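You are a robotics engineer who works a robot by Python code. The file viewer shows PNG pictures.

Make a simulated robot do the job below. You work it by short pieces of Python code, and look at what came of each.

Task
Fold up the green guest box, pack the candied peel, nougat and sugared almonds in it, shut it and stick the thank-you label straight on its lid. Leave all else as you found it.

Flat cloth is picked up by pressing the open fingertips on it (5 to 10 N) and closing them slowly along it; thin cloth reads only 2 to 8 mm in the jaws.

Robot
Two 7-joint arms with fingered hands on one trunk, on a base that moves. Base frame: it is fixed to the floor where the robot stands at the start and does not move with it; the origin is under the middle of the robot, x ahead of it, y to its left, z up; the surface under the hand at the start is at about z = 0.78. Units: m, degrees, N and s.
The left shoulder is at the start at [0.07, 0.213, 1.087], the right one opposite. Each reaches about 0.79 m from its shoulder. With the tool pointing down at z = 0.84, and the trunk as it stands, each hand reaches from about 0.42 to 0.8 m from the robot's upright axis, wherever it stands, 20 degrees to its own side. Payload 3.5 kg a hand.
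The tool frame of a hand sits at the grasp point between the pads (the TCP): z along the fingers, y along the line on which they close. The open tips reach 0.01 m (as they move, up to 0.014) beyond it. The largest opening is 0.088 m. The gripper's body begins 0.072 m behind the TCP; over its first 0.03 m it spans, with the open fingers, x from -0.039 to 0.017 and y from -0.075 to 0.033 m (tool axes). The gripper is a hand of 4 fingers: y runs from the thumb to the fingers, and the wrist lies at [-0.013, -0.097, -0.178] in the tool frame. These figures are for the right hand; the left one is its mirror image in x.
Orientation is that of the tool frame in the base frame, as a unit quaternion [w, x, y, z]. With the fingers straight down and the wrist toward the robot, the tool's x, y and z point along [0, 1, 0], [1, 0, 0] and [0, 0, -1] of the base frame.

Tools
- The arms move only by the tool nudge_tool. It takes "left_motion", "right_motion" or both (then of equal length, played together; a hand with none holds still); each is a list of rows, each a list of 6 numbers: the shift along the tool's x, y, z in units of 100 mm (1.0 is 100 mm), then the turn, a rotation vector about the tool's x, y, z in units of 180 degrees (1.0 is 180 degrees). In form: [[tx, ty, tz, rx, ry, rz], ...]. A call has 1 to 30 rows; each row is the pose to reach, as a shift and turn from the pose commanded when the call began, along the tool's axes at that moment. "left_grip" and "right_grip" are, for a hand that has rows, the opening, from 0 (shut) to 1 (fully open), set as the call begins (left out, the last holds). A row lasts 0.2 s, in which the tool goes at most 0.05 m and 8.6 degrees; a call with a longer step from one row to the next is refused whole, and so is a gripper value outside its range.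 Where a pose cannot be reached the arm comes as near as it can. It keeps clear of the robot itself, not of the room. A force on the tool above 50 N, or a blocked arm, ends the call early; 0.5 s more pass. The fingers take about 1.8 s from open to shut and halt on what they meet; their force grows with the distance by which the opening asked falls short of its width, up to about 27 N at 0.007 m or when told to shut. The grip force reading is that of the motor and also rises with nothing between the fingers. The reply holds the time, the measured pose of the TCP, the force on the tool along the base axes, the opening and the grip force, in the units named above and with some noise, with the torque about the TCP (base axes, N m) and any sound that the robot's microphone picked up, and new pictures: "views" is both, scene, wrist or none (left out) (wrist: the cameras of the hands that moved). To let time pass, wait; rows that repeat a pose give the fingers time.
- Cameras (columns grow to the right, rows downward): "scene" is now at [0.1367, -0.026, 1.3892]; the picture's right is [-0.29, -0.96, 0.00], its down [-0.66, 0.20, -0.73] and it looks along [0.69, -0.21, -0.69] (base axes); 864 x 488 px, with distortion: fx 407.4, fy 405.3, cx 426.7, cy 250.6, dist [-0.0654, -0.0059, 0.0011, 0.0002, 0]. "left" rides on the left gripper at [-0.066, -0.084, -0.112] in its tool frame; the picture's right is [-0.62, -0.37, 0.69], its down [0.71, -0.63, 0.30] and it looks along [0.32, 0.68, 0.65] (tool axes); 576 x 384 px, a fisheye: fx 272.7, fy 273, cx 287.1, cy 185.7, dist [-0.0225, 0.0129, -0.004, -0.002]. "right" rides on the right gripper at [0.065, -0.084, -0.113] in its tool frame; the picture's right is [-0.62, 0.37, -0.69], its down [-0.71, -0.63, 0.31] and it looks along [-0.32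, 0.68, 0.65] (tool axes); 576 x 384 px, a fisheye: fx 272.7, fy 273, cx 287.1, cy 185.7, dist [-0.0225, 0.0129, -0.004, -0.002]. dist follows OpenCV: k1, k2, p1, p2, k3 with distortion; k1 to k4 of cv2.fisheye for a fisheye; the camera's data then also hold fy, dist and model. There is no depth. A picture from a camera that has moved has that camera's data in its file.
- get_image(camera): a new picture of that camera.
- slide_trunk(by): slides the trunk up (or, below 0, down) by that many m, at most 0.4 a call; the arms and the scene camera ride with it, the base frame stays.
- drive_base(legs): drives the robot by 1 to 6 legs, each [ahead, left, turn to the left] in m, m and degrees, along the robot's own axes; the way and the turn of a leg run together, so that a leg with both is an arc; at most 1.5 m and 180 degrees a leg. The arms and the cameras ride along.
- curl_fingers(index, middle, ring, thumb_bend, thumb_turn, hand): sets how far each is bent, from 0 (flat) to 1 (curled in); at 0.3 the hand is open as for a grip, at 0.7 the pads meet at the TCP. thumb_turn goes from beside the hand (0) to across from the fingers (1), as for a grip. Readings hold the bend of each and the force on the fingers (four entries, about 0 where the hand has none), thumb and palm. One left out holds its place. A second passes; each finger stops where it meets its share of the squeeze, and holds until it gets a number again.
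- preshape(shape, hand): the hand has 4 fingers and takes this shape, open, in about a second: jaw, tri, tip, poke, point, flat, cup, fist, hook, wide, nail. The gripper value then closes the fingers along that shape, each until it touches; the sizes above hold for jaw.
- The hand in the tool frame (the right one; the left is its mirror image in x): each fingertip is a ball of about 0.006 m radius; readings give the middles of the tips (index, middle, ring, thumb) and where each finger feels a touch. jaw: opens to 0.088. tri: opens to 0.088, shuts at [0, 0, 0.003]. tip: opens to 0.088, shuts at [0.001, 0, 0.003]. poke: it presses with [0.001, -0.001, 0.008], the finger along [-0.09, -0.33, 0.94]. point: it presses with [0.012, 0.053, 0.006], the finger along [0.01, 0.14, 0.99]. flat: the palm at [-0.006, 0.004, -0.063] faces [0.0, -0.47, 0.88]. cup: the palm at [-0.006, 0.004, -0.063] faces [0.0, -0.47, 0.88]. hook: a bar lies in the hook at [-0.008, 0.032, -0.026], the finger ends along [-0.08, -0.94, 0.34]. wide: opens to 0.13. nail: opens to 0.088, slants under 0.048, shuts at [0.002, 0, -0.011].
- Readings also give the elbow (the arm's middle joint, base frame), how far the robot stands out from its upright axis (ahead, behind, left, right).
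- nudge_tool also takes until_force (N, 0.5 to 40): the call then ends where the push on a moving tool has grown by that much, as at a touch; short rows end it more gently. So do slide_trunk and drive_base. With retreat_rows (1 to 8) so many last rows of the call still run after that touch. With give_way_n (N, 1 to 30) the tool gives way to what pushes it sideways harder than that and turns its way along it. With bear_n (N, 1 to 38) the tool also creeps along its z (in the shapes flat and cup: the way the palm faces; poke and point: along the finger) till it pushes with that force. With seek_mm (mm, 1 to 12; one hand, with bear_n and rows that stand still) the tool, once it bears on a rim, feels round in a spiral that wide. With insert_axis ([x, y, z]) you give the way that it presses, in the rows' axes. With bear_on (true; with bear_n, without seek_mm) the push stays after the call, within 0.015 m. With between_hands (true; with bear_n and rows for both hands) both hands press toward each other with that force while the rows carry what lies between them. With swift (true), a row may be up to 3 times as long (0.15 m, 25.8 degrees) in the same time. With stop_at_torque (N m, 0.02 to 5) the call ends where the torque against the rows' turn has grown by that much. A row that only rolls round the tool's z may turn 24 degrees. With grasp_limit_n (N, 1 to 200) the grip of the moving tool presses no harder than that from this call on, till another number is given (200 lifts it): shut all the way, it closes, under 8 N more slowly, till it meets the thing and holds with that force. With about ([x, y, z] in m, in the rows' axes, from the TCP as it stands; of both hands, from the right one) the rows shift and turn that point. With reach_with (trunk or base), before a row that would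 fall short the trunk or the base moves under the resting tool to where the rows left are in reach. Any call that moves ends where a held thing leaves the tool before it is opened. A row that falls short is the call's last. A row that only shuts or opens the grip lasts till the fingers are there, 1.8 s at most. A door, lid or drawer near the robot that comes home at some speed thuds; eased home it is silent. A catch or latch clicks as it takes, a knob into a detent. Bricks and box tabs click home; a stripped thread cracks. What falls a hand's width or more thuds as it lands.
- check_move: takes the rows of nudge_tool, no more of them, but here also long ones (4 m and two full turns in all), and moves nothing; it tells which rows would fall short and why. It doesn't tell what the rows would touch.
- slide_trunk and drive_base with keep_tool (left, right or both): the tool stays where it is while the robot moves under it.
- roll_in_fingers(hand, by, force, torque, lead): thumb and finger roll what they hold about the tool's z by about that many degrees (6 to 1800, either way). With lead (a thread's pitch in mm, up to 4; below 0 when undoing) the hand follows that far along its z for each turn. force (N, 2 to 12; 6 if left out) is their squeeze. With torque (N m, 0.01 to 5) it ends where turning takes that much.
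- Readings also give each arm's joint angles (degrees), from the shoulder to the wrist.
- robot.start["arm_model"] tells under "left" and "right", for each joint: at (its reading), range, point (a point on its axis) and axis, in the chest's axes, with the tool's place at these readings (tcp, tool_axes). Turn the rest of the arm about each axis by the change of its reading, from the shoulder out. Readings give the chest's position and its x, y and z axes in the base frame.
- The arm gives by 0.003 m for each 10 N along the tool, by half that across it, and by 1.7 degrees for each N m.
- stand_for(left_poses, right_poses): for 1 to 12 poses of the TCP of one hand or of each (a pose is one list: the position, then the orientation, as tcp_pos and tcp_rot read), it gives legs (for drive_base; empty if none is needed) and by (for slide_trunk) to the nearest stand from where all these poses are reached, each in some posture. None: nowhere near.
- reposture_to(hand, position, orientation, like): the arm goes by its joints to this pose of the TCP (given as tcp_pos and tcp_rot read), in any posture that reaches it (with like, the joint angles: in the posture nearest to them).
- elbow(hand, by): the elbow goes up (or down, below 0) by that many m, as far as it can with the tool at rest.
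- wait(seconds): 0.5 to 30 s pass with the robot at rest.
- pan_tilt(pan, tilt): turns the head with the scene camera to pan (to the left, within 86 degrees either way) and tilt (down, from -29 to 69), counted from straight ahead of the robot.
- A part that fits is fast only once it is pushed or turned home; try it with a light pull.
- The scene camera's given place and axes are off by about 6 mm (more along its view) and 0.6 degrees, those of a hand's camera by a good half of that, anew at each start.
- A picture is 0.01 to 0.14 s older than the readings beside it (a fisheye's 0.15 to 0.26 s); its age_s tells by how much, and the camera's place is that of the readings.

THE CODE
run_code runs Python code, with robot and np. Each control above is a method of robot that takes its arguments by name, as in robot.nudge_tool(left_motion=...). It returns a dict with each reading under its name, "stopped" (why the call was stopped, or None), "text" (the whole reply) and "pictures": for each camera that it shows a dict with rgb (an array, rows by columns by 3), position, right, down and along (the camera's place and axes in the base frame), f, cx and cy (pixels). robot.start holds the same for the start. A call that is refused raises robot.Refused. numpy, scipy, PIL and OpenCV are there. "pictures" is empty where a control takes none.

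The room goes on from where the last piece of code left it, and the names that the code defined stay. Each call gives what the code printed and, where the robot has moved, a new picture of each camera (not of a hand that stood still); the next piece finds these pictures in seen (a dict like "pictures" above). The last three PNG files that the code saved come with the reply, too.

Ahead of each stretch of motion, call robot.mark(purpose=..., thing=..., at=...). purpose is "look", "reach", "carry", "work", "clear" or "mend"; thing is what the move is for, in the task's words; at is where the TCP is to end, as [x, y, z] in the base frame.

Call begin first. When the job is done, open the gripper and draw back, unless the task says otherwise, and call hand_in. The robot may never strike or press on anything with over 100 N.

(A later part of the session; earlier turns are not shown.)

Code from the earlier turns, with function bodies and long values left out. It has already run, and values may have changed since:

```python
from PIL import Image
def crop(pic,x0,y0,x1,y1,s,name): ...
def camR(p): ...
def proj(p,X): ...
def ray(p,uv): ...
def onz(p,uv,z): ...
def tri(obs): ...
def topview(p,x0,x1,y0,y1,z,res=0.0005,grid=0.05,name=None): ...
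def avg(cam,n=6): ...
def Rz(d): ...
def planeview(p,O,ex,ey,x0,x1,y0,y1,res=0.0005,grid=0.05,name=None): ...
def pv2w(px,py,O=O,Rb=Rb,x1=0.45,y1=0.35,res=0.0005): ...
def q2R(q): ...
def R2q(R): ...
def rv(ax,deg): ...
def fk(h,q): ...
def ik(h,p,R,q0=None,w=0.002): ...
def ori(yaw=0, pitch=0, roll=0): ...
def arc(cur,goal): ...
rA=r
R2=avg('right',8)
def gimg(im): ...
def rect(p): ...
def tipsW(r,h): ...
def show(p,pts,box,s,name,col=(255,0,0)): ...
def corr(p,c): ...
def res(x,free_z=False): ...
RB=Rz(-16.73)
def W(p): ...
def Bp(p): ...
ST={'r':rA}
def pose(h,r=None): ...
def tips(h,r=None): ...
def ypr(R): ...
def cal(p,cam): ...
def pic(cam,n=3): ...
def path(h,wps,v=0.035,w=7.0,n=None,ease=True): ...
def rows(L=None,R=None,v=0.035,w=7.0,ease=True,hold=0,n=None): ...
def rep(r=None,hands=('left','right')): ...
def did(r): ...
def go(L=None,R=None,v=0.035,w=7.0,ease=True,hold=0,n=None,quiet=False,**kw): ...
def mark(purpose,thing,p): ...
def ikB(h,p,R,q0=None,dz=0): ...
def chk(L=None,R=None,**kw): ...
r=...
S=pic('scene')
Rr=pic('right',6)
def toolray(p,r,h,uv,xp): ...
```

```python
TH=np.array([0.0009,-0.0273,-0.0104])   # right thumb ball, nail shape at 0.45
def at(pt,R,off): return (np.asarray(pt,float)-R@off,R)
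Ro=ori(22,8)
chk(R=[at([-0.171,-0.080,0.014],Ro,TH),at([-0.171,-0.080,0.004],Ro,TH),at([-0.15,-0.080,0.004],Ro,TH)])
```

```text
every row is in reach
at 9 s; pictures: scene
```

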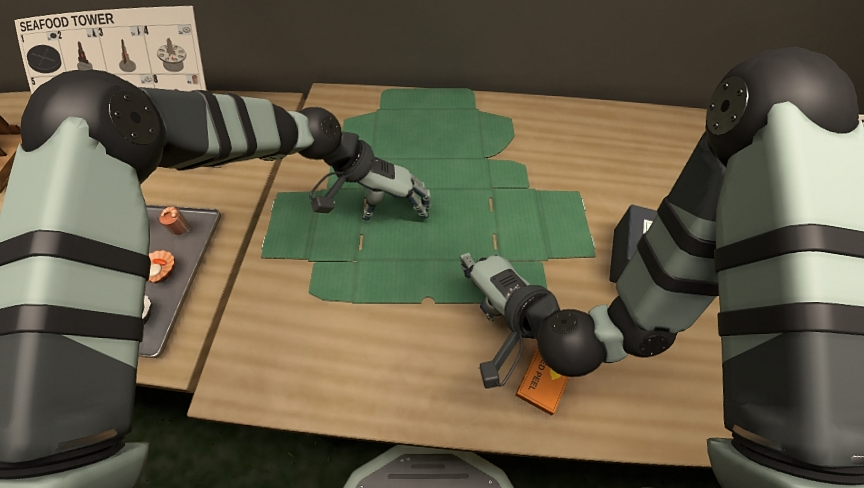

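```python
mark("work","hold the floor of the green guest box",[0,0.05,0.009])
r=go(L=[([0,0.05,0.012],ori(-85,-0.7))],R=[at([-0.171,-0.080,0.014],Ro,TH)],v=0.015,w=5)
p,R=pose('left')
r=go(L=[(p,R)],n=8,ease=False,bear_n=10,bear_on=True)
print(tips('left'))
mark("reach","front wall of the green guest box",at([-0.171,-0.080,0.005],Ro,TH)[0])
r=go(R=[at([-0.171,-0.080,0.001],Ro,TH)],v=0.002,ease=False,until_force=2)
print(tips('right'));rep(r,['left'])
print([l for l in r['text'].split('\n') if 'touch' in l])
```

```text
t 11.3 stopped: None
left p [-0.0003  0.0509  0.0122] ypr [-84.6  -0.3  -0. ] F [0.7 1.2 3.1] w 0.0873 ff [0.0, 2.7, 0.0, 0.1, 0.0, 0.0] q [110.   6.  17.  73. -22. -32. -72.]
right p [-0.1439 -0.0691  0.0072] ypr [22.3  8.2  0. ] F [-0.5 -0.2 -0.6] w 0.0396 ff [0.0, 0.0, 0.0, 0.0, 0.0, 0.0] q [130. -14.  12. 135.  -3.  52.  -5.]
  > left_touch: [-, [0.0086, 0.0517, 0.0097], -, -]
  > left joints allow a turn about the tool's z of: [50.0, -150.0]
  > right joints allow a turn about the tool's z of: [0.0, 0.0]
t 13.3 stopped: None
left p [0.0005 0.0509 0.0121] ypr [-84.7   0.4   0.2] F [-0.3  3.9  9.1] w 0.0874 ff [0.1, 9.7, 0.0, 0.0, 0.1, 0.0] q [110.   7.  17.  73. -23. -32. -73.]
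  > left_mean force: [0.01, 3.13, 8.75]
  > left_still pressing with: 10
  > left_touch: [-, [0.0085, 0.0515, 0.0085], -, -]
  > right_mean force: [0.1, -0.04, -0.03]
  > left joints allow a turn about the tool's z of: [50.0, -150.0]
[[-0.      0.0017  0.0112]
 [ 0.0137  0.0029  0.0095]
 [ 0.0285  0.0034  0.0125]
 [-0.0043  0.1005  0.0103]]
t 15.2 stopped: stopped in row 7 (right hand): the force on the tool changed by as much as was asked; the commanded pose now lies on the row's line, as far along as the tool got
right p [-0.1439 -0.0697 -0.0021] ypr [22.3  8.3 -0.1] F [-0.4 -0.1  1.6] w 0.0396 ff [0.1, 0.1, 0.1, 0.0, 1.1, 0.0] q [125.  -7.  16. 133.   2.  53.  -9.]
  > left_still pressing with: 10
  > left_touch: [-, [0.0079, 0.053, 0.0092], -, -]
  > right_touch: [-, -, -, [-0.0013, -0.0274, -0.0046]]
  > right joints allow a turn about the tool's z of: [0.0, 0.0]
  > stopped in row 7 (right hand): the force on the tool changed by as much as was asked; the commanded pose now lies on the row's line, as far along as the tool got
[[-0.122  -0.0597  0.0123]
 [-0.1496 -0.0795  0.036 ]
 [-0.1479 -0.094   0.0428]
 [-0.17   -0.0796  0.0057]]
t 15.2 stopped: stopped in row 7 (right hand): the force on the tool changed by as much as was asked; the commanded pose now lies on the row's line, as far along as the tool got
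left p [0.0007 0.0509 0.0121] ypr [-84.9   0.4   0.2] F [-1.7  3.6  9.7] w 0.0878 ff [0.0, 9.9, 0.0, 0.0, 0.0, 0.1] q [110.   6.  17.  72. -23. -32. -73.]
  > left_still pressing with: 10
  > left_touch: [-, [0.0079, 0.053, 0.0092], -, -]
  > right_touch: [-, -, -, [-0.0013, -0.0274, -0.0046]]
  > right joints allow a turn about the tool's z of: [0.0, 0.0]
  > stopped in row 7 (right hand): the force on the tool changed by as much as was asked; the commanded pose now lies on the row's line, as far along as the tool got
['left_touch: [-, [0.0079, 0.053, 0.0092], -, -]', 'right_touch: [-, -, -, [-0.0013, -0.0274, -0.0046]]']
at 15 s; pictures: scene, right, left
```

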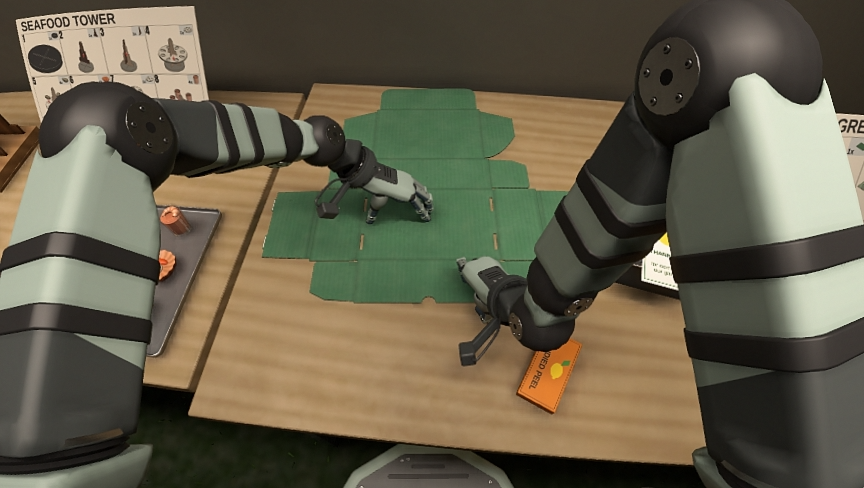

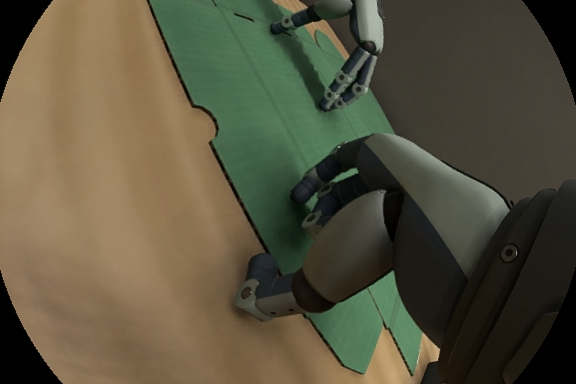

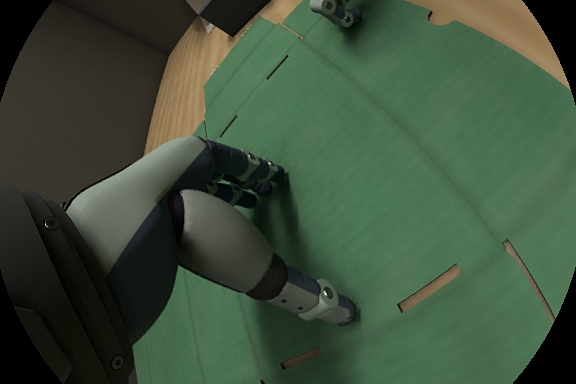

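```python
Rr=pic('right',6)
show(Rr,np.r_[tipsW(r,'right'),W([[-0.157,y,z] for y in (-0.04,-0.06,-0.07) for z in (0,0.003)])],(190,170,330,330),8,'a.png')
show(Rr,W([[-0.157,y,z] for y in (-0.012,0.012) for z in (0,0.003)]),(160,70,260,180),10,'b.png')
```

```text
at 15 s; pictures: a.png, b.png
```

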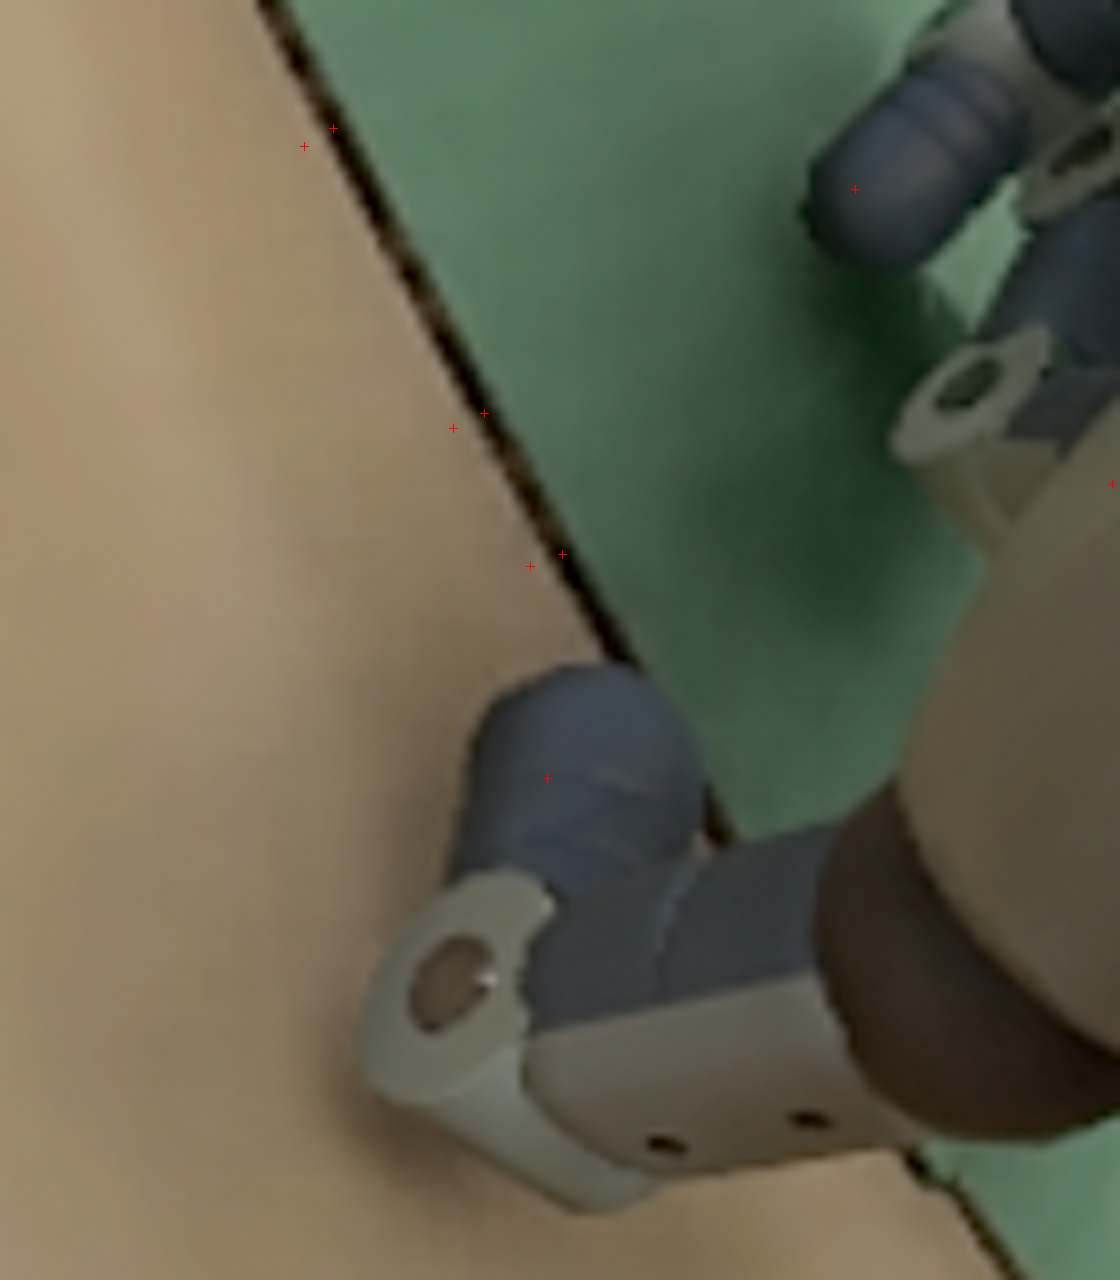

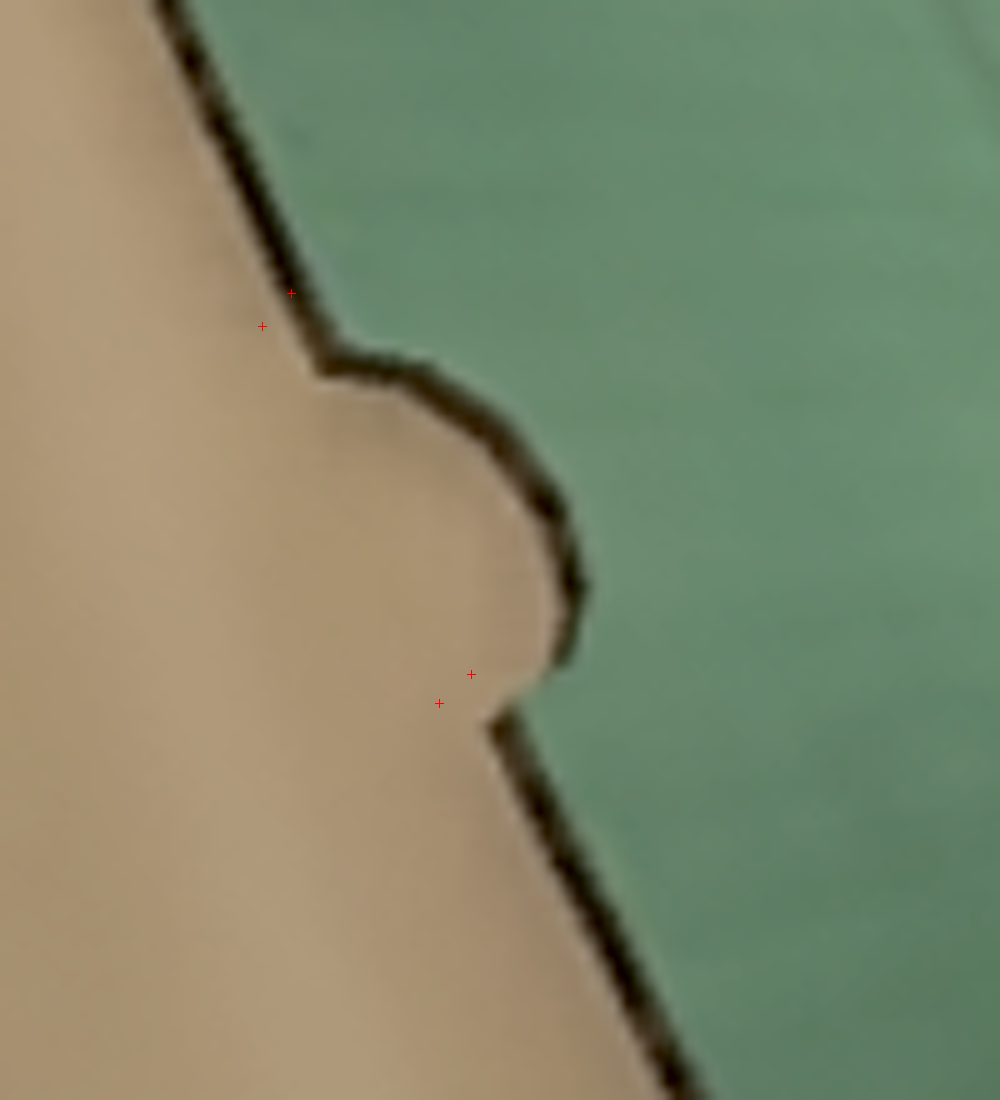

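```python
def rep(r=None,hands=('left','right')):
    r=r or ST['r'];print('t',r['time_s'],'stopped:',r['stopped'])
    for h in hands:
        p,R=pose(h,r);print(h,'p',p,'ypr',ypr(R).round(1),'F',(np.array(r[h+'_ft_force'])@RB).round(1),'w',r[h+'_grip_width'],'ff',r[h+'_finger forces'],'q',np.round(r[h+'_joint angles']))
    known=set(robot.start.keys())
    for ln in r['text'].split('\n'):
        if ln.split(':')[0] not in known and 'joints allow' not in ln and not ln.startswith('stopped'): print('  >',ln)
def rel(h,d,R=None):
    p,R0=pose(h);return (p+np.asarray(d,float),R0 if R is None else R@R0)
mark("work","hold the floor of the green guest box",pose('left')[0])
p,R=pose('left');Rn=R@rv([1,0,0],-1.4)
r=go(L=[(p+[0,0,-0.0005],Rn)],n=2,hold=4,ease=False,bear_n=12,bear_on=True)
mark("work","front wall of the green guest box",rel('right',[0.016,0,0])[0])
r=go(R=[rel('right',[0.016,0,0])],v=0.002,ease=False,until_force=4)
print(tips('right'));rep(r,['left'])
Rr=pic('right',4);show(Rr,tipsW(r,'right'),(190,170,330,330),8,'a.png');
```

```text
t 16.9 stopped: None
left p [0.0011 0.0492 0.0091] ypr [-84.9   1.7   0.3] F [-0.9  3.5 10.1] w 0.0825 ff [0.0, 8.8, 0.1, 0.0, 1.9, 0.0] q [109.   7.  17.  72. -24. -32. -73.]
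  > left_mean force: [-0.42, 3.65, 11.74]
  > left_still pressing with: 12
  > left_touch: [-, [0.0078, 0.0527, 0.0094], -, [0.0006, -0.0516, 0.0066]]
  > right_mean force: [-0.09, 0.23, 0.39]
  > right_touch: [-, -, -, [-0.0018, -0.0281, -0.0051]]
t 18.7 stopped: stopped in row 7 (right hand): the force on the tool changed by as much as was asked; the commanded pose now lies on the row's line, as far along as the tool got
right p [-0.1356 -0.071  -0.0016] ypr [21.9  8.1 -0. ] F [-1.8  1.2  1.5] w 0.0401 ff [0.1, 0.1, 0.0, 0.0, 2.8, 0.0] q [126.  -7.  16. 132.   3.  51.  -9.]
  > left_still pressing with: 12
  > left_touch: [-, [0.0072, 0.0528, 0.0095], -, [0.0005, -0.0514, 0.0064]]
  > right_touch: [-, -, -, [-0.0018, -0.0253, -0.0048]]
[[-0.1135 -0.0612  0.0127]
 [-0.1412 -0.0808  0.0365]
 [-0.1396 -0.0953  0.0434]
 [-0.1622 -0.0803  0.0056]]
t 18.7 stopped: stopped in row 7 (right hand): the force on the tool changed by as much as was asked; the commanded pose now lies on the row's line, as far along as the tool got
left p [0.0015 0.0492 0.009 ] ypr [-84.9   1.7   0.4] F [ 0.9  1.  10.8] w 0.088 ff [0.1, 7.2, 0.0, 0.1, 3.7, 0.0] q [109.   7.  17.  72. -24. -32. -73.]
  > left_still pressing with: 12
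  > left_touch: [-, [0.0072, 0.0528, 0.0095], -, [0.0005, -0.0514, 0.0064]]
  > right_touch: [-, -, -, [-0.0018, -0.0253, -0.0048]]
at 19 s; pictures: scene, right, a.png
```

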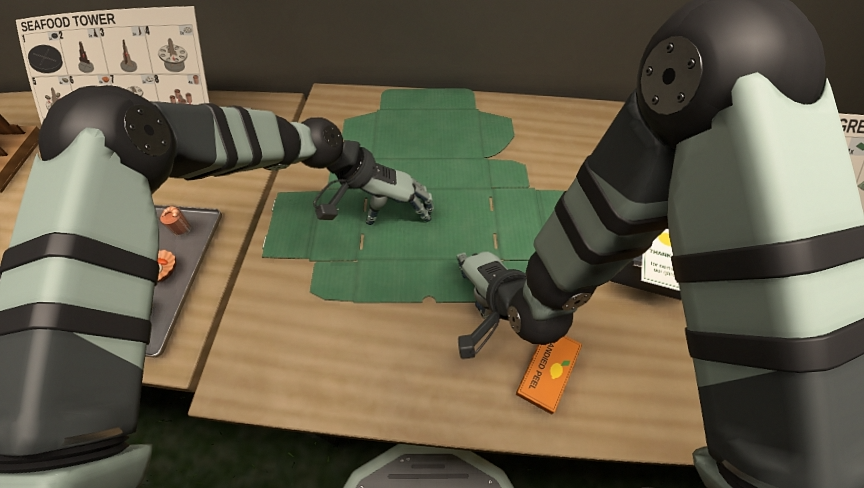

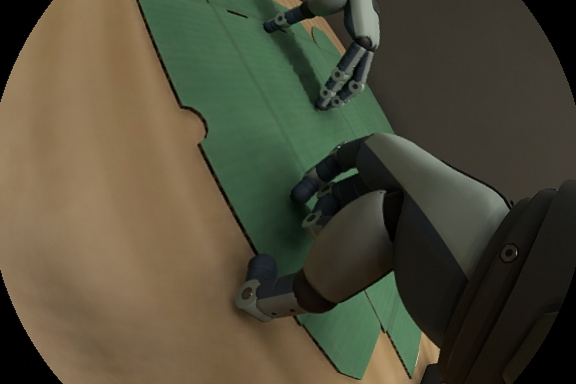

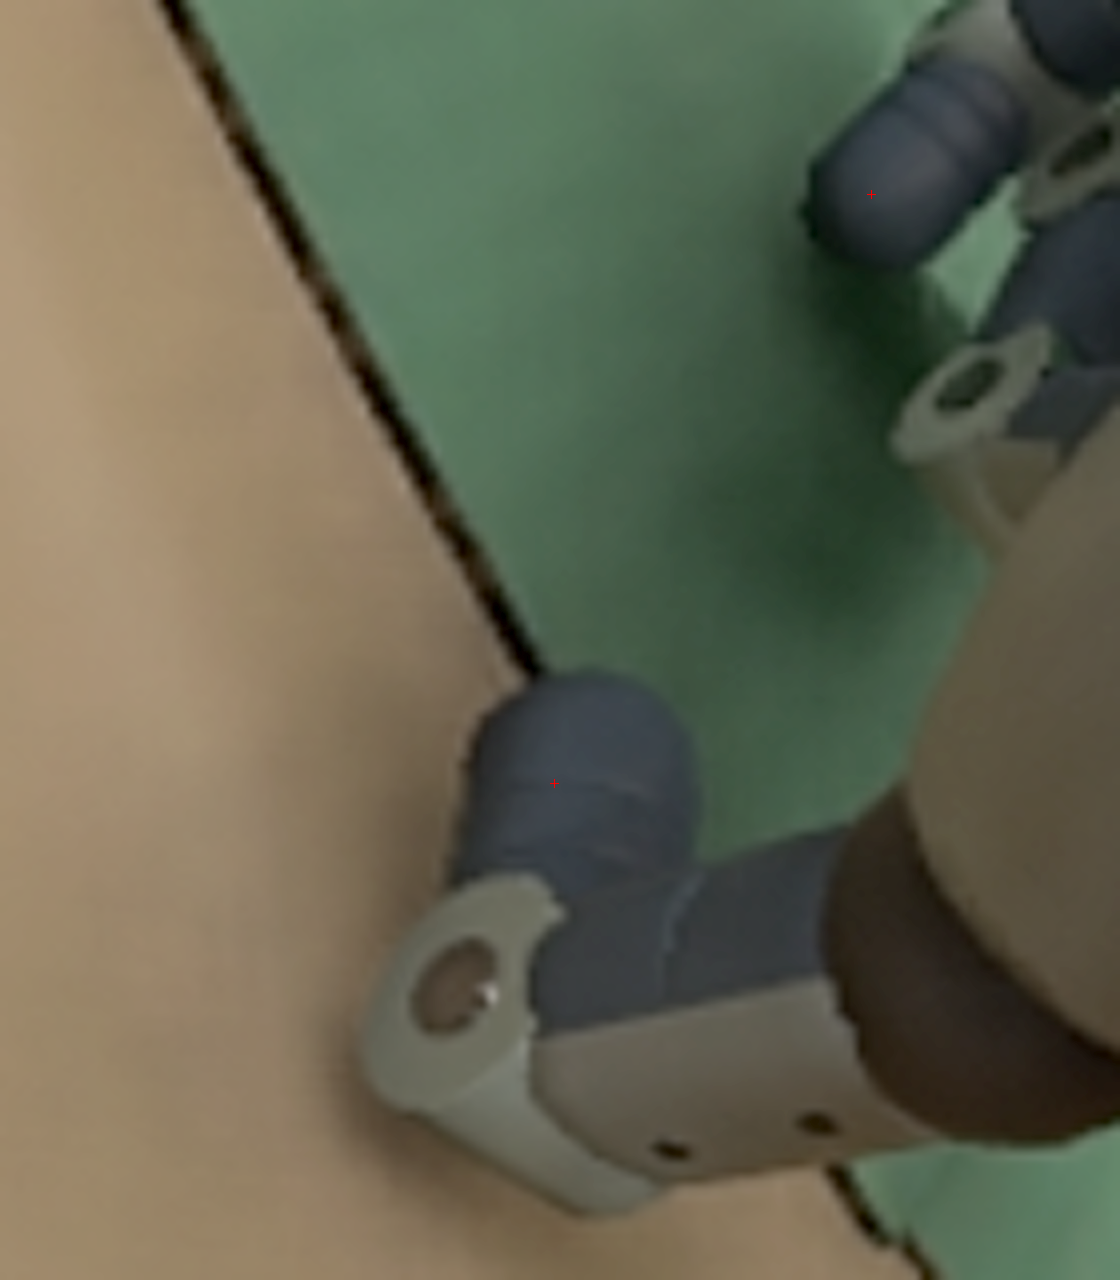

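```python
mark("work","front wall of the green guest box",rel('right',[0.003,0,0.012])[0])
r=go(R=[rel('right',[0.0015,0,0]),rel('right',[0.002,0,0.003]),rel('right',[0.003,0,0.012])],v=0.0015,ease=False)
print(tips('right'));rep(r,['left'])
Rr=pic('right',4);show(Rr,tipsW(r,'right'),(160,120,330,340),6,'a.png');
```

```text
t 21.2 stopped: None
right p [-0.1328 -0.0694  0.0111] ypr [22.   8.1 -0.1] F [-0.3  0.5  0.8] w 0.0397 ff [0.0, 0.0, 0.1, 0.1, 0.0, 0.0] q [128.  -7.  16. 133.   3.  49.  -9.]
  > left_still pressing with: 12
  > left_touch: [-, [0.0069, 0.0528, 0.0098], -, [-0.0005, -0.0503, 0.0062]]
[[-0.1107 -0.0595  0.0254]
 [-0.1384 -0.0791  0.0492]
 [-0.1367 -0.0937  0.0561]
 [-0.1594 -0.0787  0.0183]]
t 21.2 stopped: None
left p [0.0019 0.0501 0.0112] ypr [-84.8   1.7   0.4] F [-0.4  1.1 12.3] w 0.0866 ff [0.0, 9.6, 0.1, 0.0, 2.6, 0.0] q [109.   7.  17.  72. -24. -32. -73.]
  > left_still pressing with: 12
  > left_touch: [-, [0.0069, 0.0528, 0.0098], -, [-0.0005, -0.0503, 0.0062]]
at 21 s; pictures: scene, right, a.png
```

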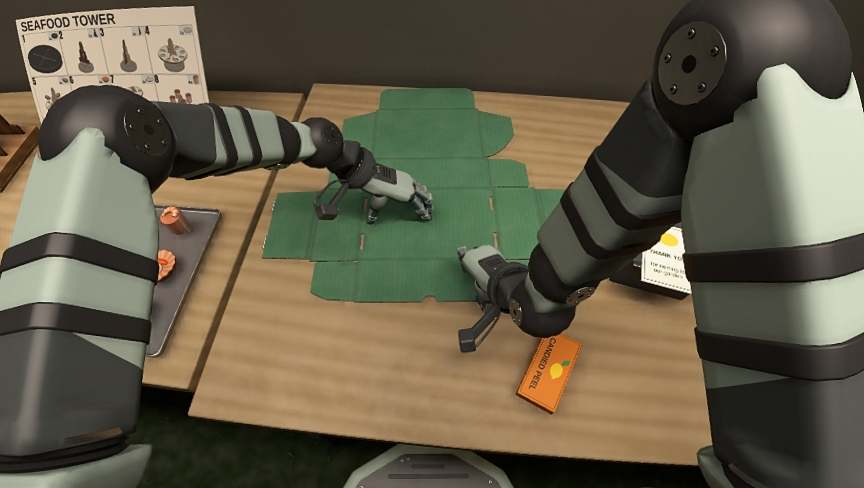

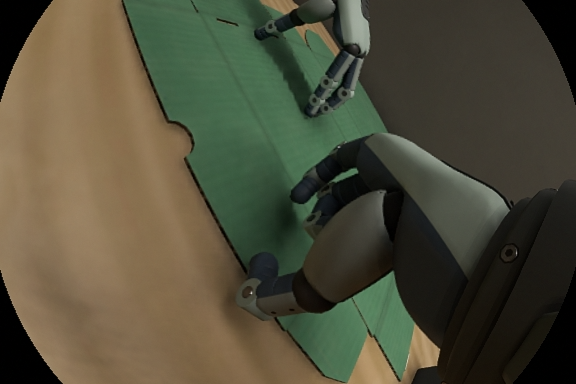

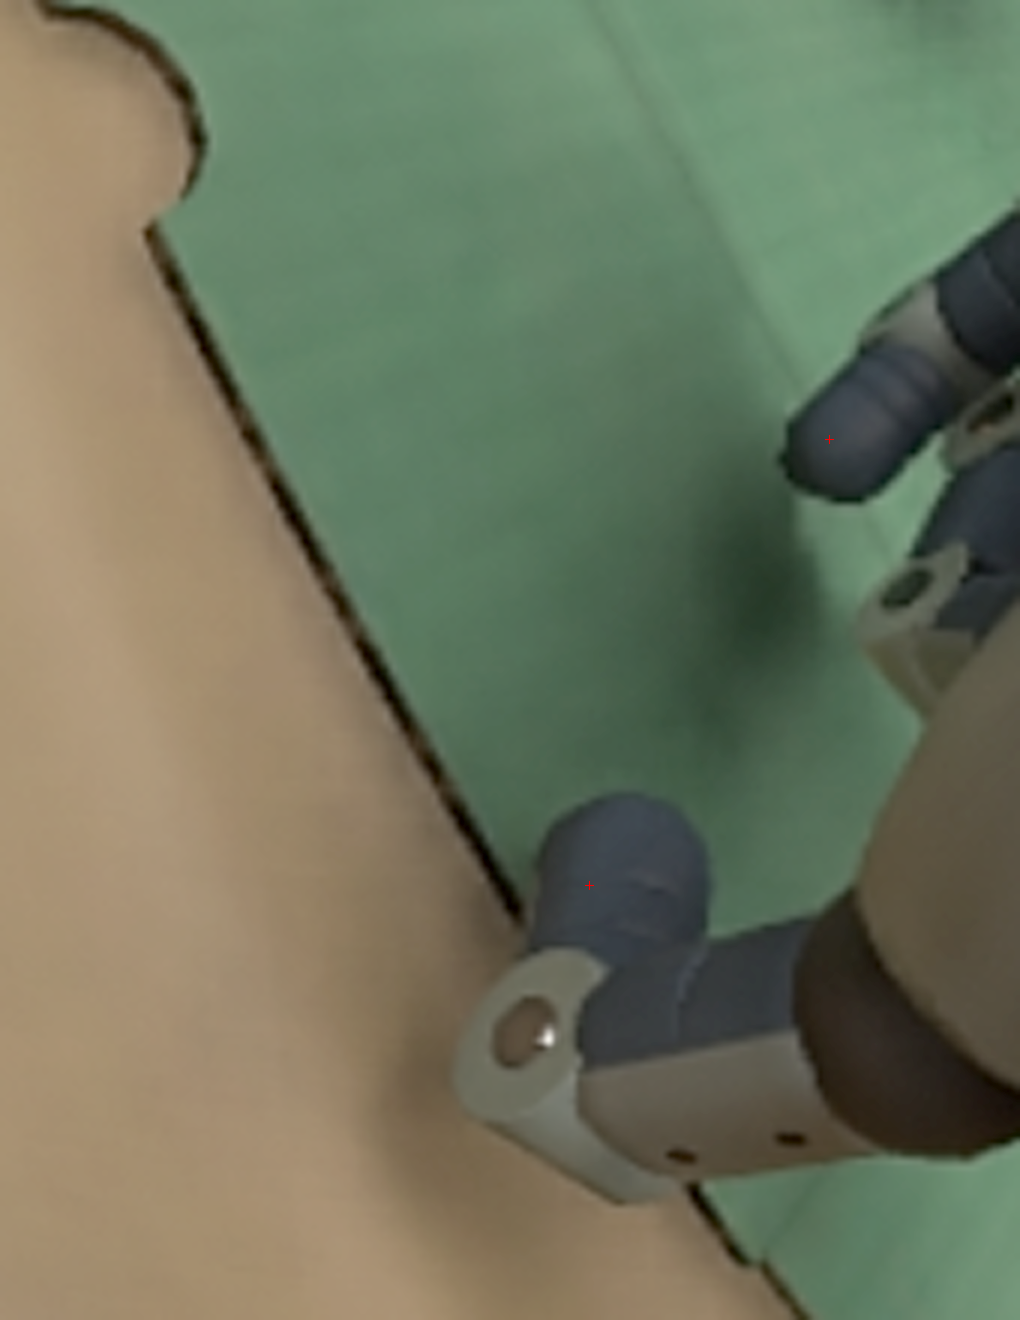

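```python
S=pic('scene',6);Ll=pic('left',4)
def pvB(p,x0,x1,y0,y1,z,res=0.0005,grid=0.05,name=None): return planeview(p,W([0,0,z]),RB[:,0],RB[:,1],x0,x1,y0,y1,res,grid,name)
ims=[pvB(p,-0.18,-0.05,-0.21,0.21,0.002,0.0003,0.02) for p in (S,Rr,Ll)]
Image.fromarray(np.vstack(ims)).save('a.png')
```

```text
at 21 s; pictures: a.png
```

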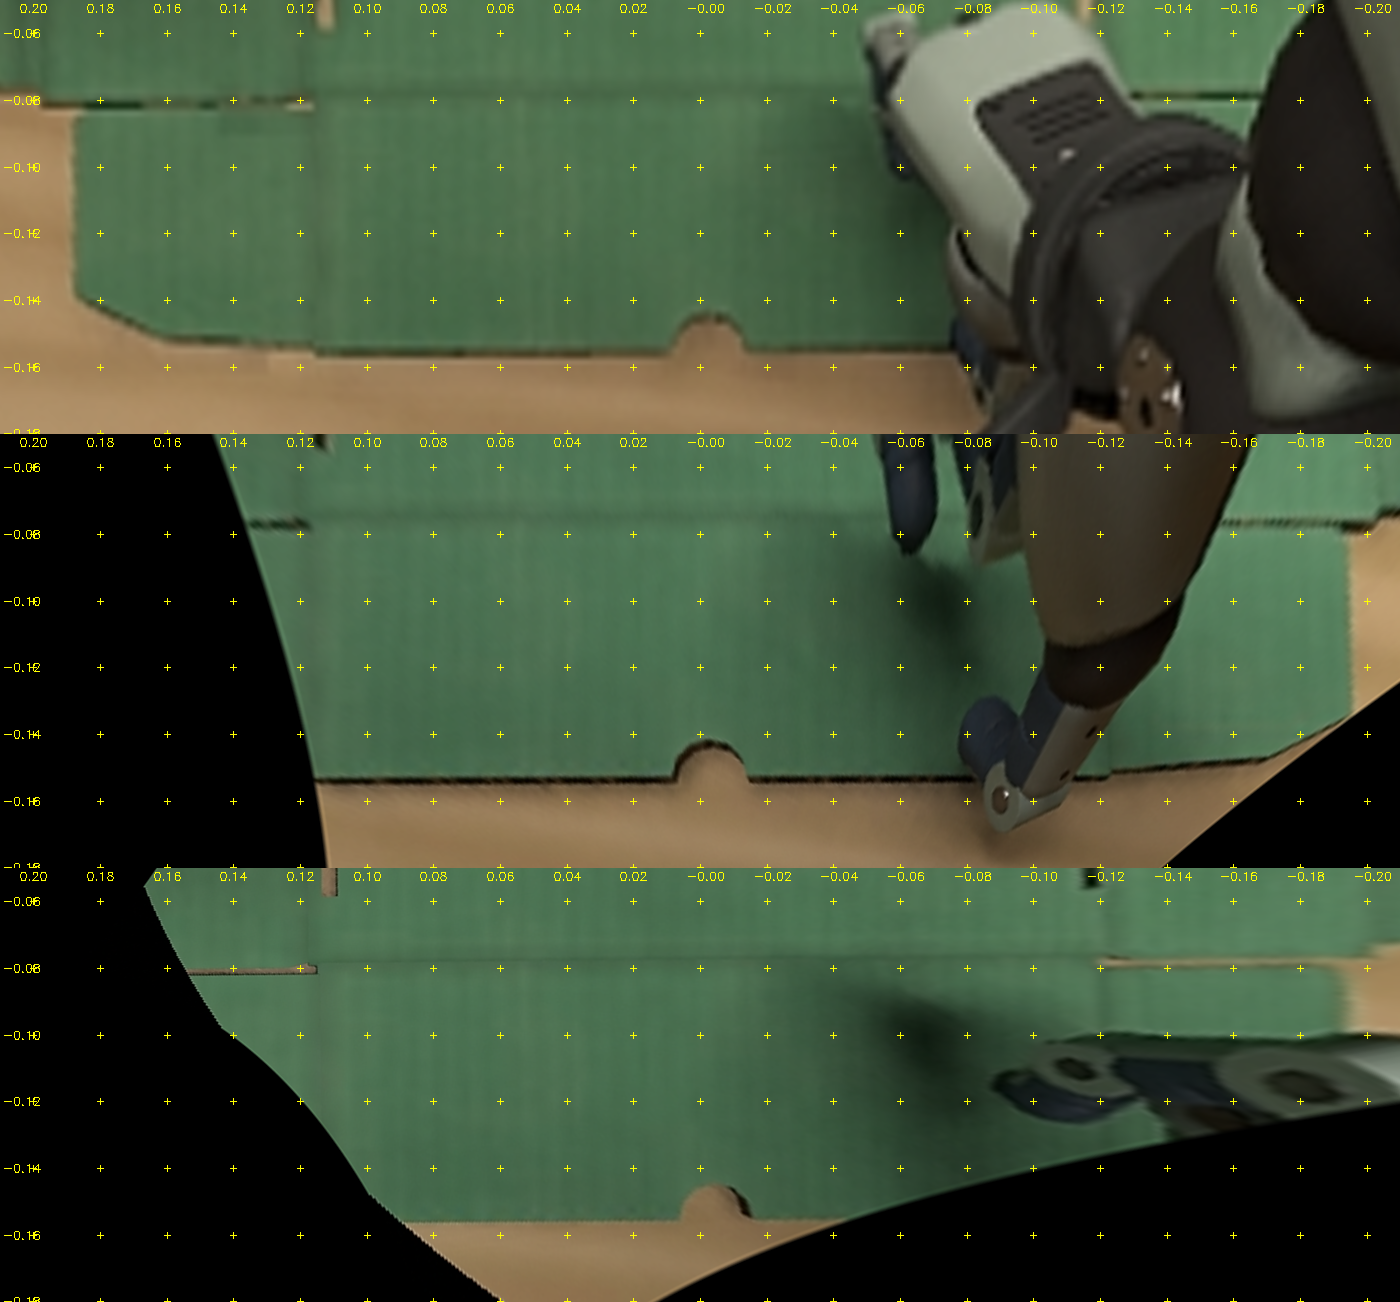

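```python
mark("mend","front wall of the green guest box",[-0.14,-0.07,0.0])
r=did(robot.curl_fingers(index=0.9,hand='right'));print(r['right_shape'],r['right_bend'],r['right_fingertips'])
TH=np.array(r['right_fingertips'][3])
Ro=ori(22,-7)
c=chk(R=[at([-0.168,-0.080,0.012],Ro,TH),at([-0.168,-0.080,0.004],Ro,TH),at([-0.15,-0.080,0.004],Ro,TH)])
if 'every row' in c['text']:
    r=go(R=[at([-0.168,-0.080,0.012],Ro,TH)],v=0.015,w=5)
    r=go(R=[at([-0.168,-0.080,0.001],Ro,TH)],v=0.002,ease=False,until_force=3)
    print(tips('right'),r['right_fingertips'])
Rr=pic('right',4);show(Rr,tipsW(r,'right'),(190,170,330,330),8,'a.png');
```

```text
fingers [0.85, 0.93, 0.95, 0.39, 1.0] [[0.0035, -0.006, -0.0244], [-0.007, -0.0034, -0.039], [-0.0211, -0.0063, -0.0463], [0.0013, -0.0269, -0.0111]]
every row is in reach
t 23.6 stopped: None
right p [-0.1442 -0.0734 -0.0005] ypr [22.2 -7.1 -0.1] F [-0.4  0.3 -0.4] w 0.0099 ff [0.0, 0.0, 0.0, 0.1, 0.0, 0.0] q [131.  -8.  18. 127.   5.  26.  -6.]
  > left_still pressing with: 12
  > left_touch: [-, [0.0065, 0.0518, 0.0092], -, [-0.0023, -0.0538, 0.0067]]
t 25.5 stopped: stopped in row 5 (right hand): the force on the tool changed by as much as was asked; the commanded pose now lies on the row's line, as far along as the tool got
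right p [-0.1441 -0.0723 -0.0068] ypr [22.2 -7.1 -0.1] F [-0.3 -0.3  1.7] w 0.0098 ff [0.0, 0.1, 0.1, 0.0, 1.7, 0.0] q [130.  -8.  18. 126.   6.  26.  -6.]
  > left_still pressing with: 12
  > left_touch: [-, [0.0066, 0.0525, 0.009], -, [-0.0032, -0.0534, 0.0067]]
  > right_touch: [-, -, -, [-0.0021, -0.0218, -0.0055]]
[[-0.1535 -0.072   0.0269]
 [-0.1401 -0.0782  0.0323]
 [-0.1366 -0.092   0.0399]
 [-0.168  -0.0807  0.0075]] [[0.0039, -0.0127, -0.0324], [-0.007, -0.0034, -0.039], [-0.0211, -0.0063, -0.0463], [0.0013, -0.0269, -0.0111]]
at 28 s; pictures: scene, right, left, a.png
```

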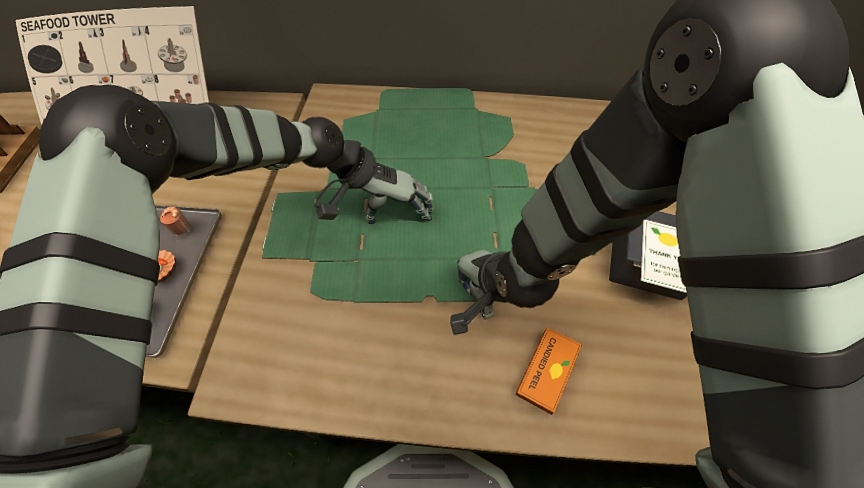

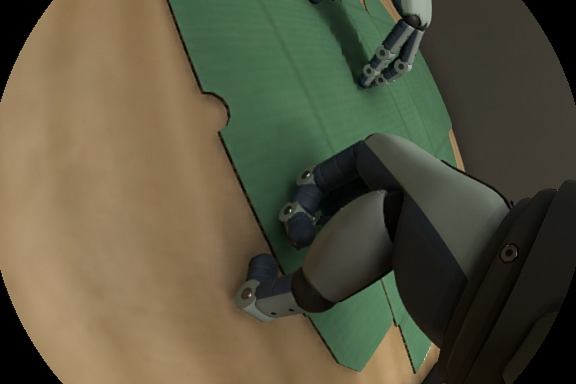

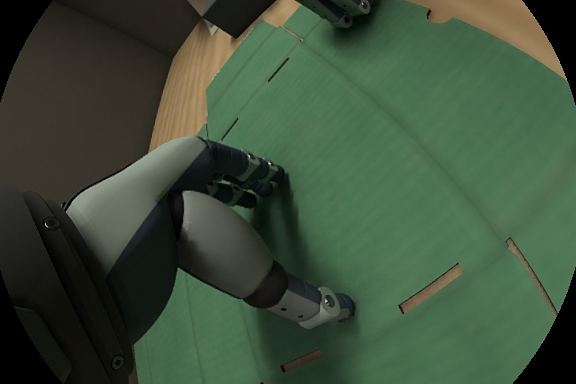

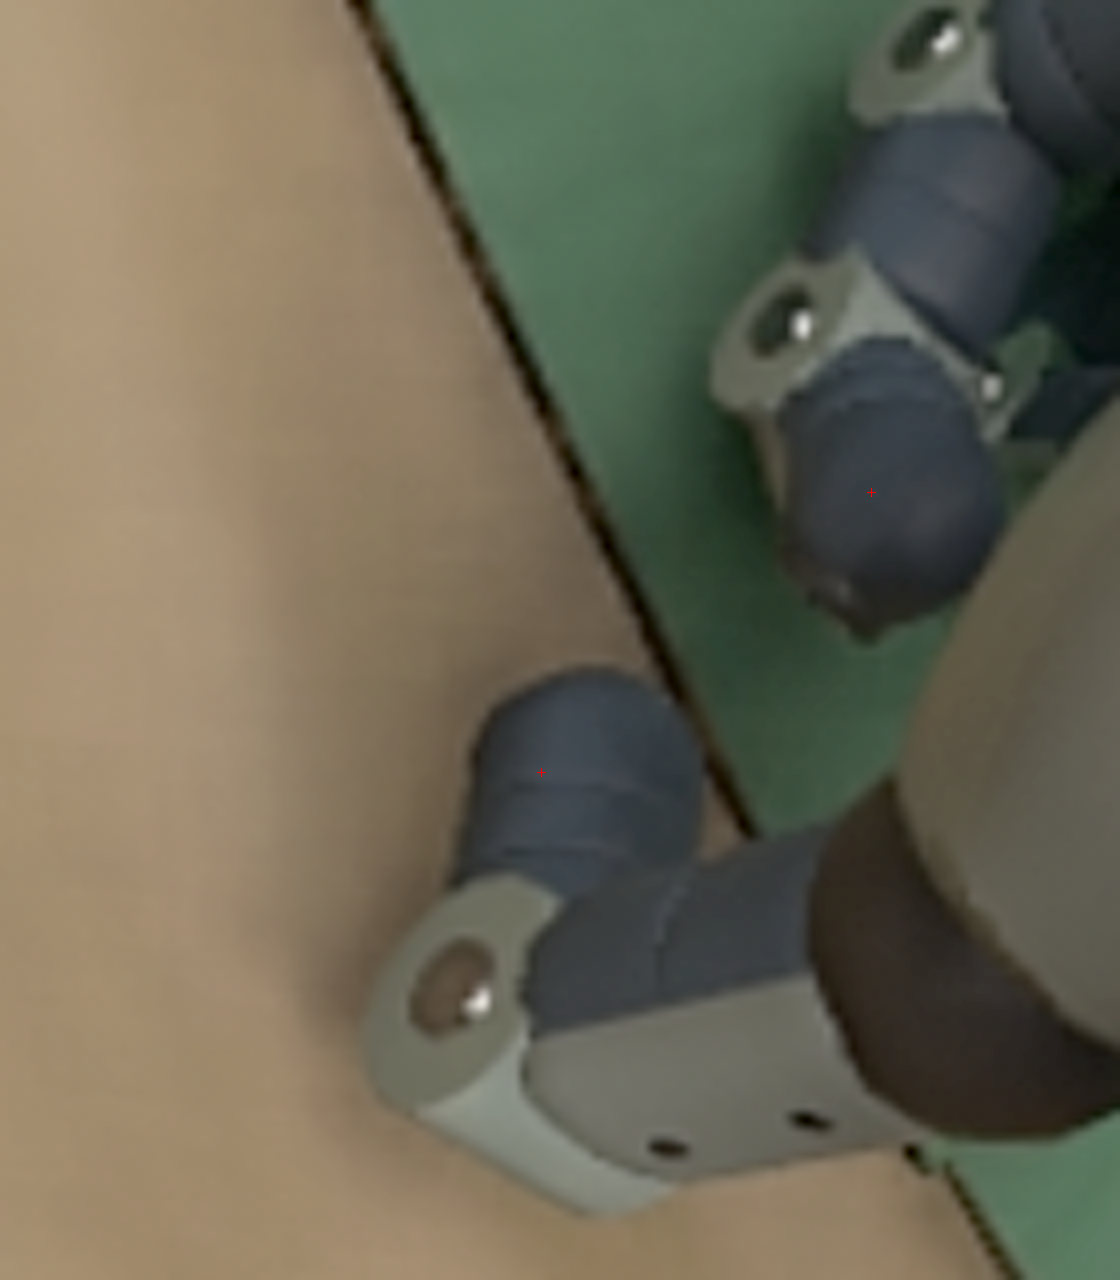

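```python
mark("work","front wall of the green guest box",rel('right',[0.015,0,0])[0])
r=go(R=[rel('right',[0.002,0,-0.0004]),rel('right',[0.015,0,-0.0004])],v=0.0015,ease=False,until_force=6)
print(tips('right'));rep(r,['left'])
Rr=pic('right',4);show(Rr,tipsW(r,'right'),(190,170,330,330),8,'a.png');
```

```text
t 31.1 stopped: stopped in row 11 (right hand): the force on the tool changed by as much as was asked; the commanded pose now lies on the row's line, as far along as the tool got
right p [-0.1342 -0.072  -0.0082] ypr [22.3 -7.3  0. ] F [-2.7 -1.1  1.4] w 0.0104 ff [0.0, 0.1, 0.1, 0.0, 6.6, 0.1] q [129.  -8.  17. 124.   5.  24.  -7.]
  > left_still pressing with: 12
  > left_touch: [-, [0.0066, 0.0515, 0.0103], -, [-0.003, -0.0532, 0.0067]]
  > right_touch: [-, -, -, [-0.0012, -0.0242, -0.0066]]
[[-0.1435 -0.0716  0.0256]
 [-0.13   -0.0779  0.0309]
 [-0.1265 -0.0917  0.0385]
 [-0.1589 -0.0806  0.0059]]
t 31.1 stopped: stopped in row 11 (right hand): the force on the tool changed by as much as was asked; the commanded pose now lies on the row's line, as far along as the tool got
left p [0.001  0.0492 0.0103] ypr [-84.9   1.6   0.5] F [ 1.4 -0.6 12.5] w 0.0784 ff [0.0, 7.6, 0.1, 0.0, 4.6, 0.1] q [109.   7.  17.  72. -24. -32. -73.]
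  > left_still pressing with: 12
  > left_touch: [-, [0.0066, 0.0515, 0.0103], -, [-0.003, -0.0532, 0.0067]]
  > right_touch: [-, -, -, [-0.0012, -0.0242, -0.0066]]
at 33 s; pictures: scene, right, a.png
```

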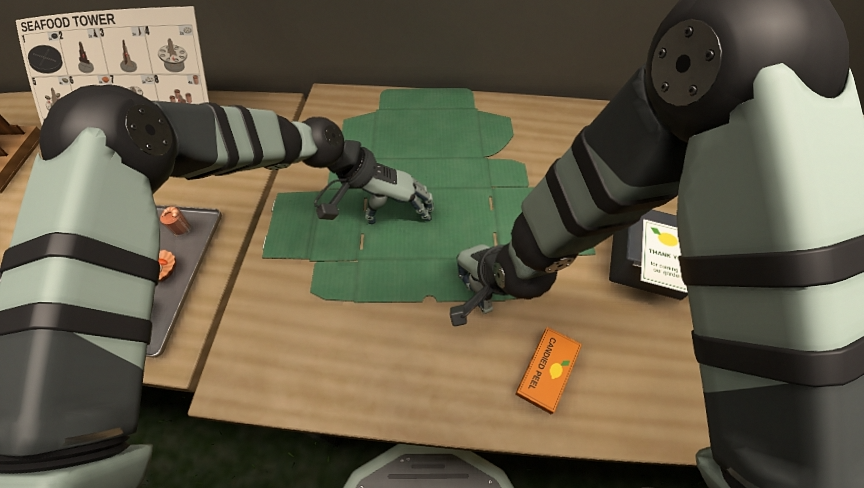

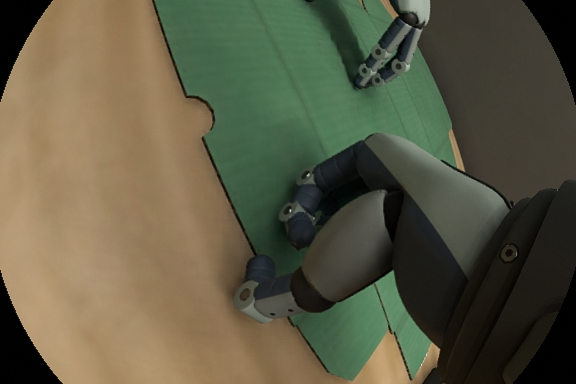

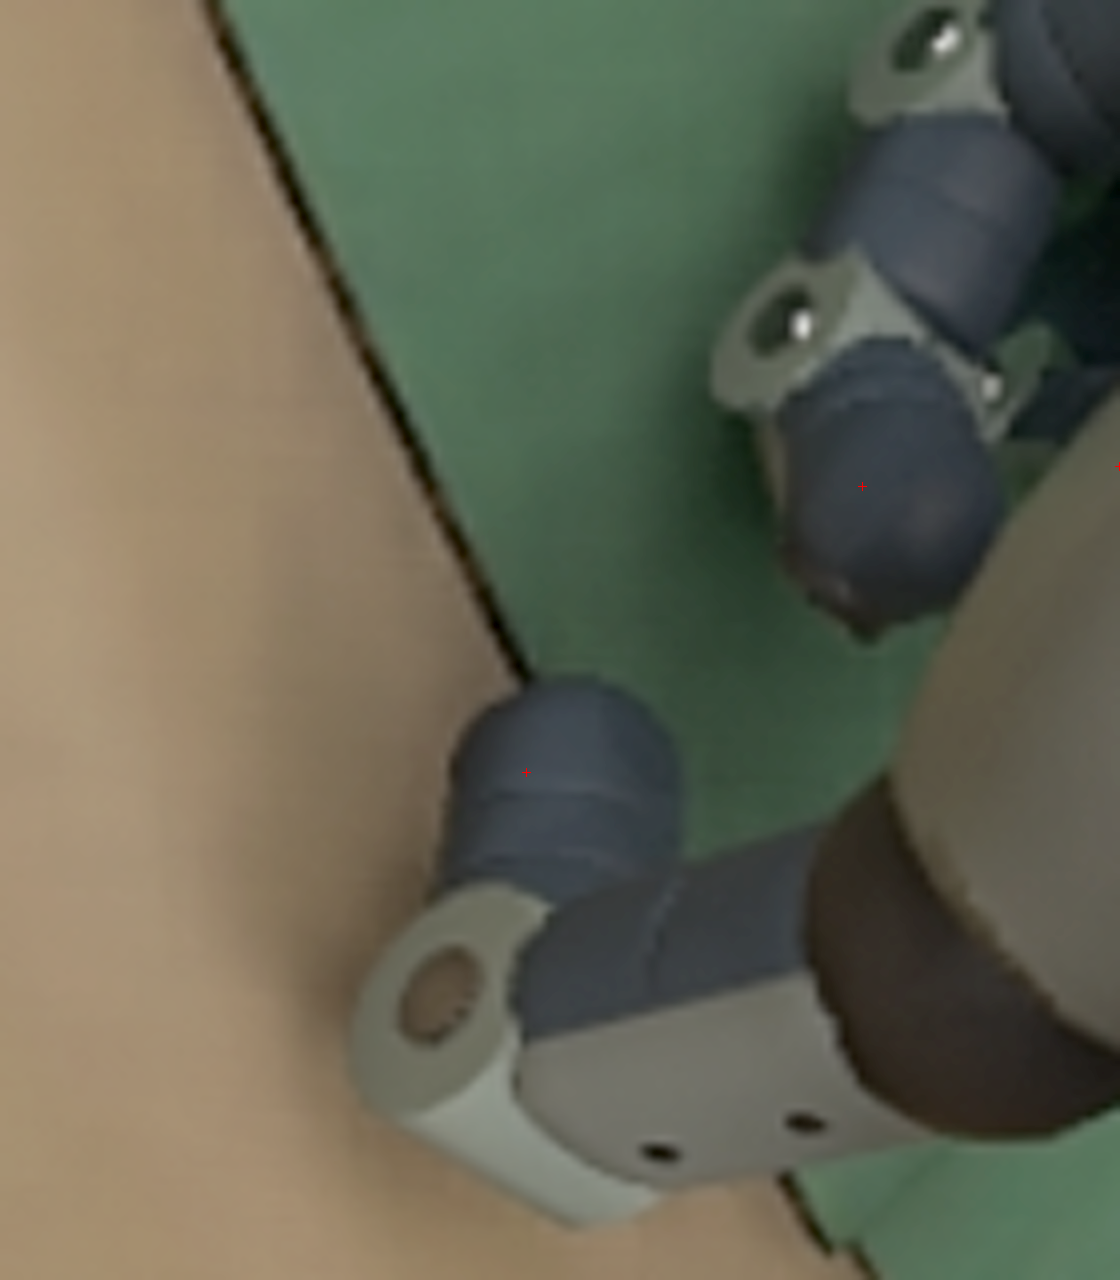

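```python
mark("work","front wall of the green guest box",rel('right',[0.003,0,0.018])[0])
r=go(R=[rel('right',[0.079*(1-np.cos(a))+0.0006*min(1,a/0.05),0,0.079*np.sin(a)]) for a in np.radians([3,6,9,13])],v=0.002,ease=False)
print(tips('right'));rep(r,['left'])
Rr=pic('right',4);show(Rr,tipsW(r,'right'),(160,120,330,340),6,'a.png');
```

```text
t 36.4 stopped: None
right p [-0.1324 -0.0729  0.0075] ypr [22.3 -7.1  0. ] F [-2.2 -0.7 -2. ] w 0.0115 ff [0.0, 0.1, 0.0, 0.0, 4.8, 0.0] q [132.  -7.  18. 125.   5.  22.  -6.]
  > left_still pressing with: 12
  > left_touch: [-, [0.0076, 0.0531, 0.0086], -, [-0.0041, -0.0525, 0.0074]]
  > right_touch: [-, -, -, [-0.0005, -0.0257, -0.0037]]
[[-0.1418 -0.0726  0.0412]
 [-0.1284 -0.0788  0.0466]
 [-0.1249 -0.0926  0.0542]
 [-0.1582 -0.0814  0.022 ]]
t 36.4 stopped: None
left p [0.0012 0.0493 0.0102] ypr [-84.9   1.6   0.5] F [ 1.4 -0.  12.1] w 0.0774 ff [0.0, 8.0, 0.0, 0.1, 4.0, 0.0] q [109.   7.  17.  72. -23. -32. -73.]
  > left_still pressing with: 12
  > left_touch: [-, [0.0076, 0.0531, 0.0086], -, [-0.0041, -0.0525, 0.0074]]
  > right_touch: [-, -, -, [-0.0005, -0.0257, -0.0037]]
at 39 s; pictures: scene, right, a.png
```

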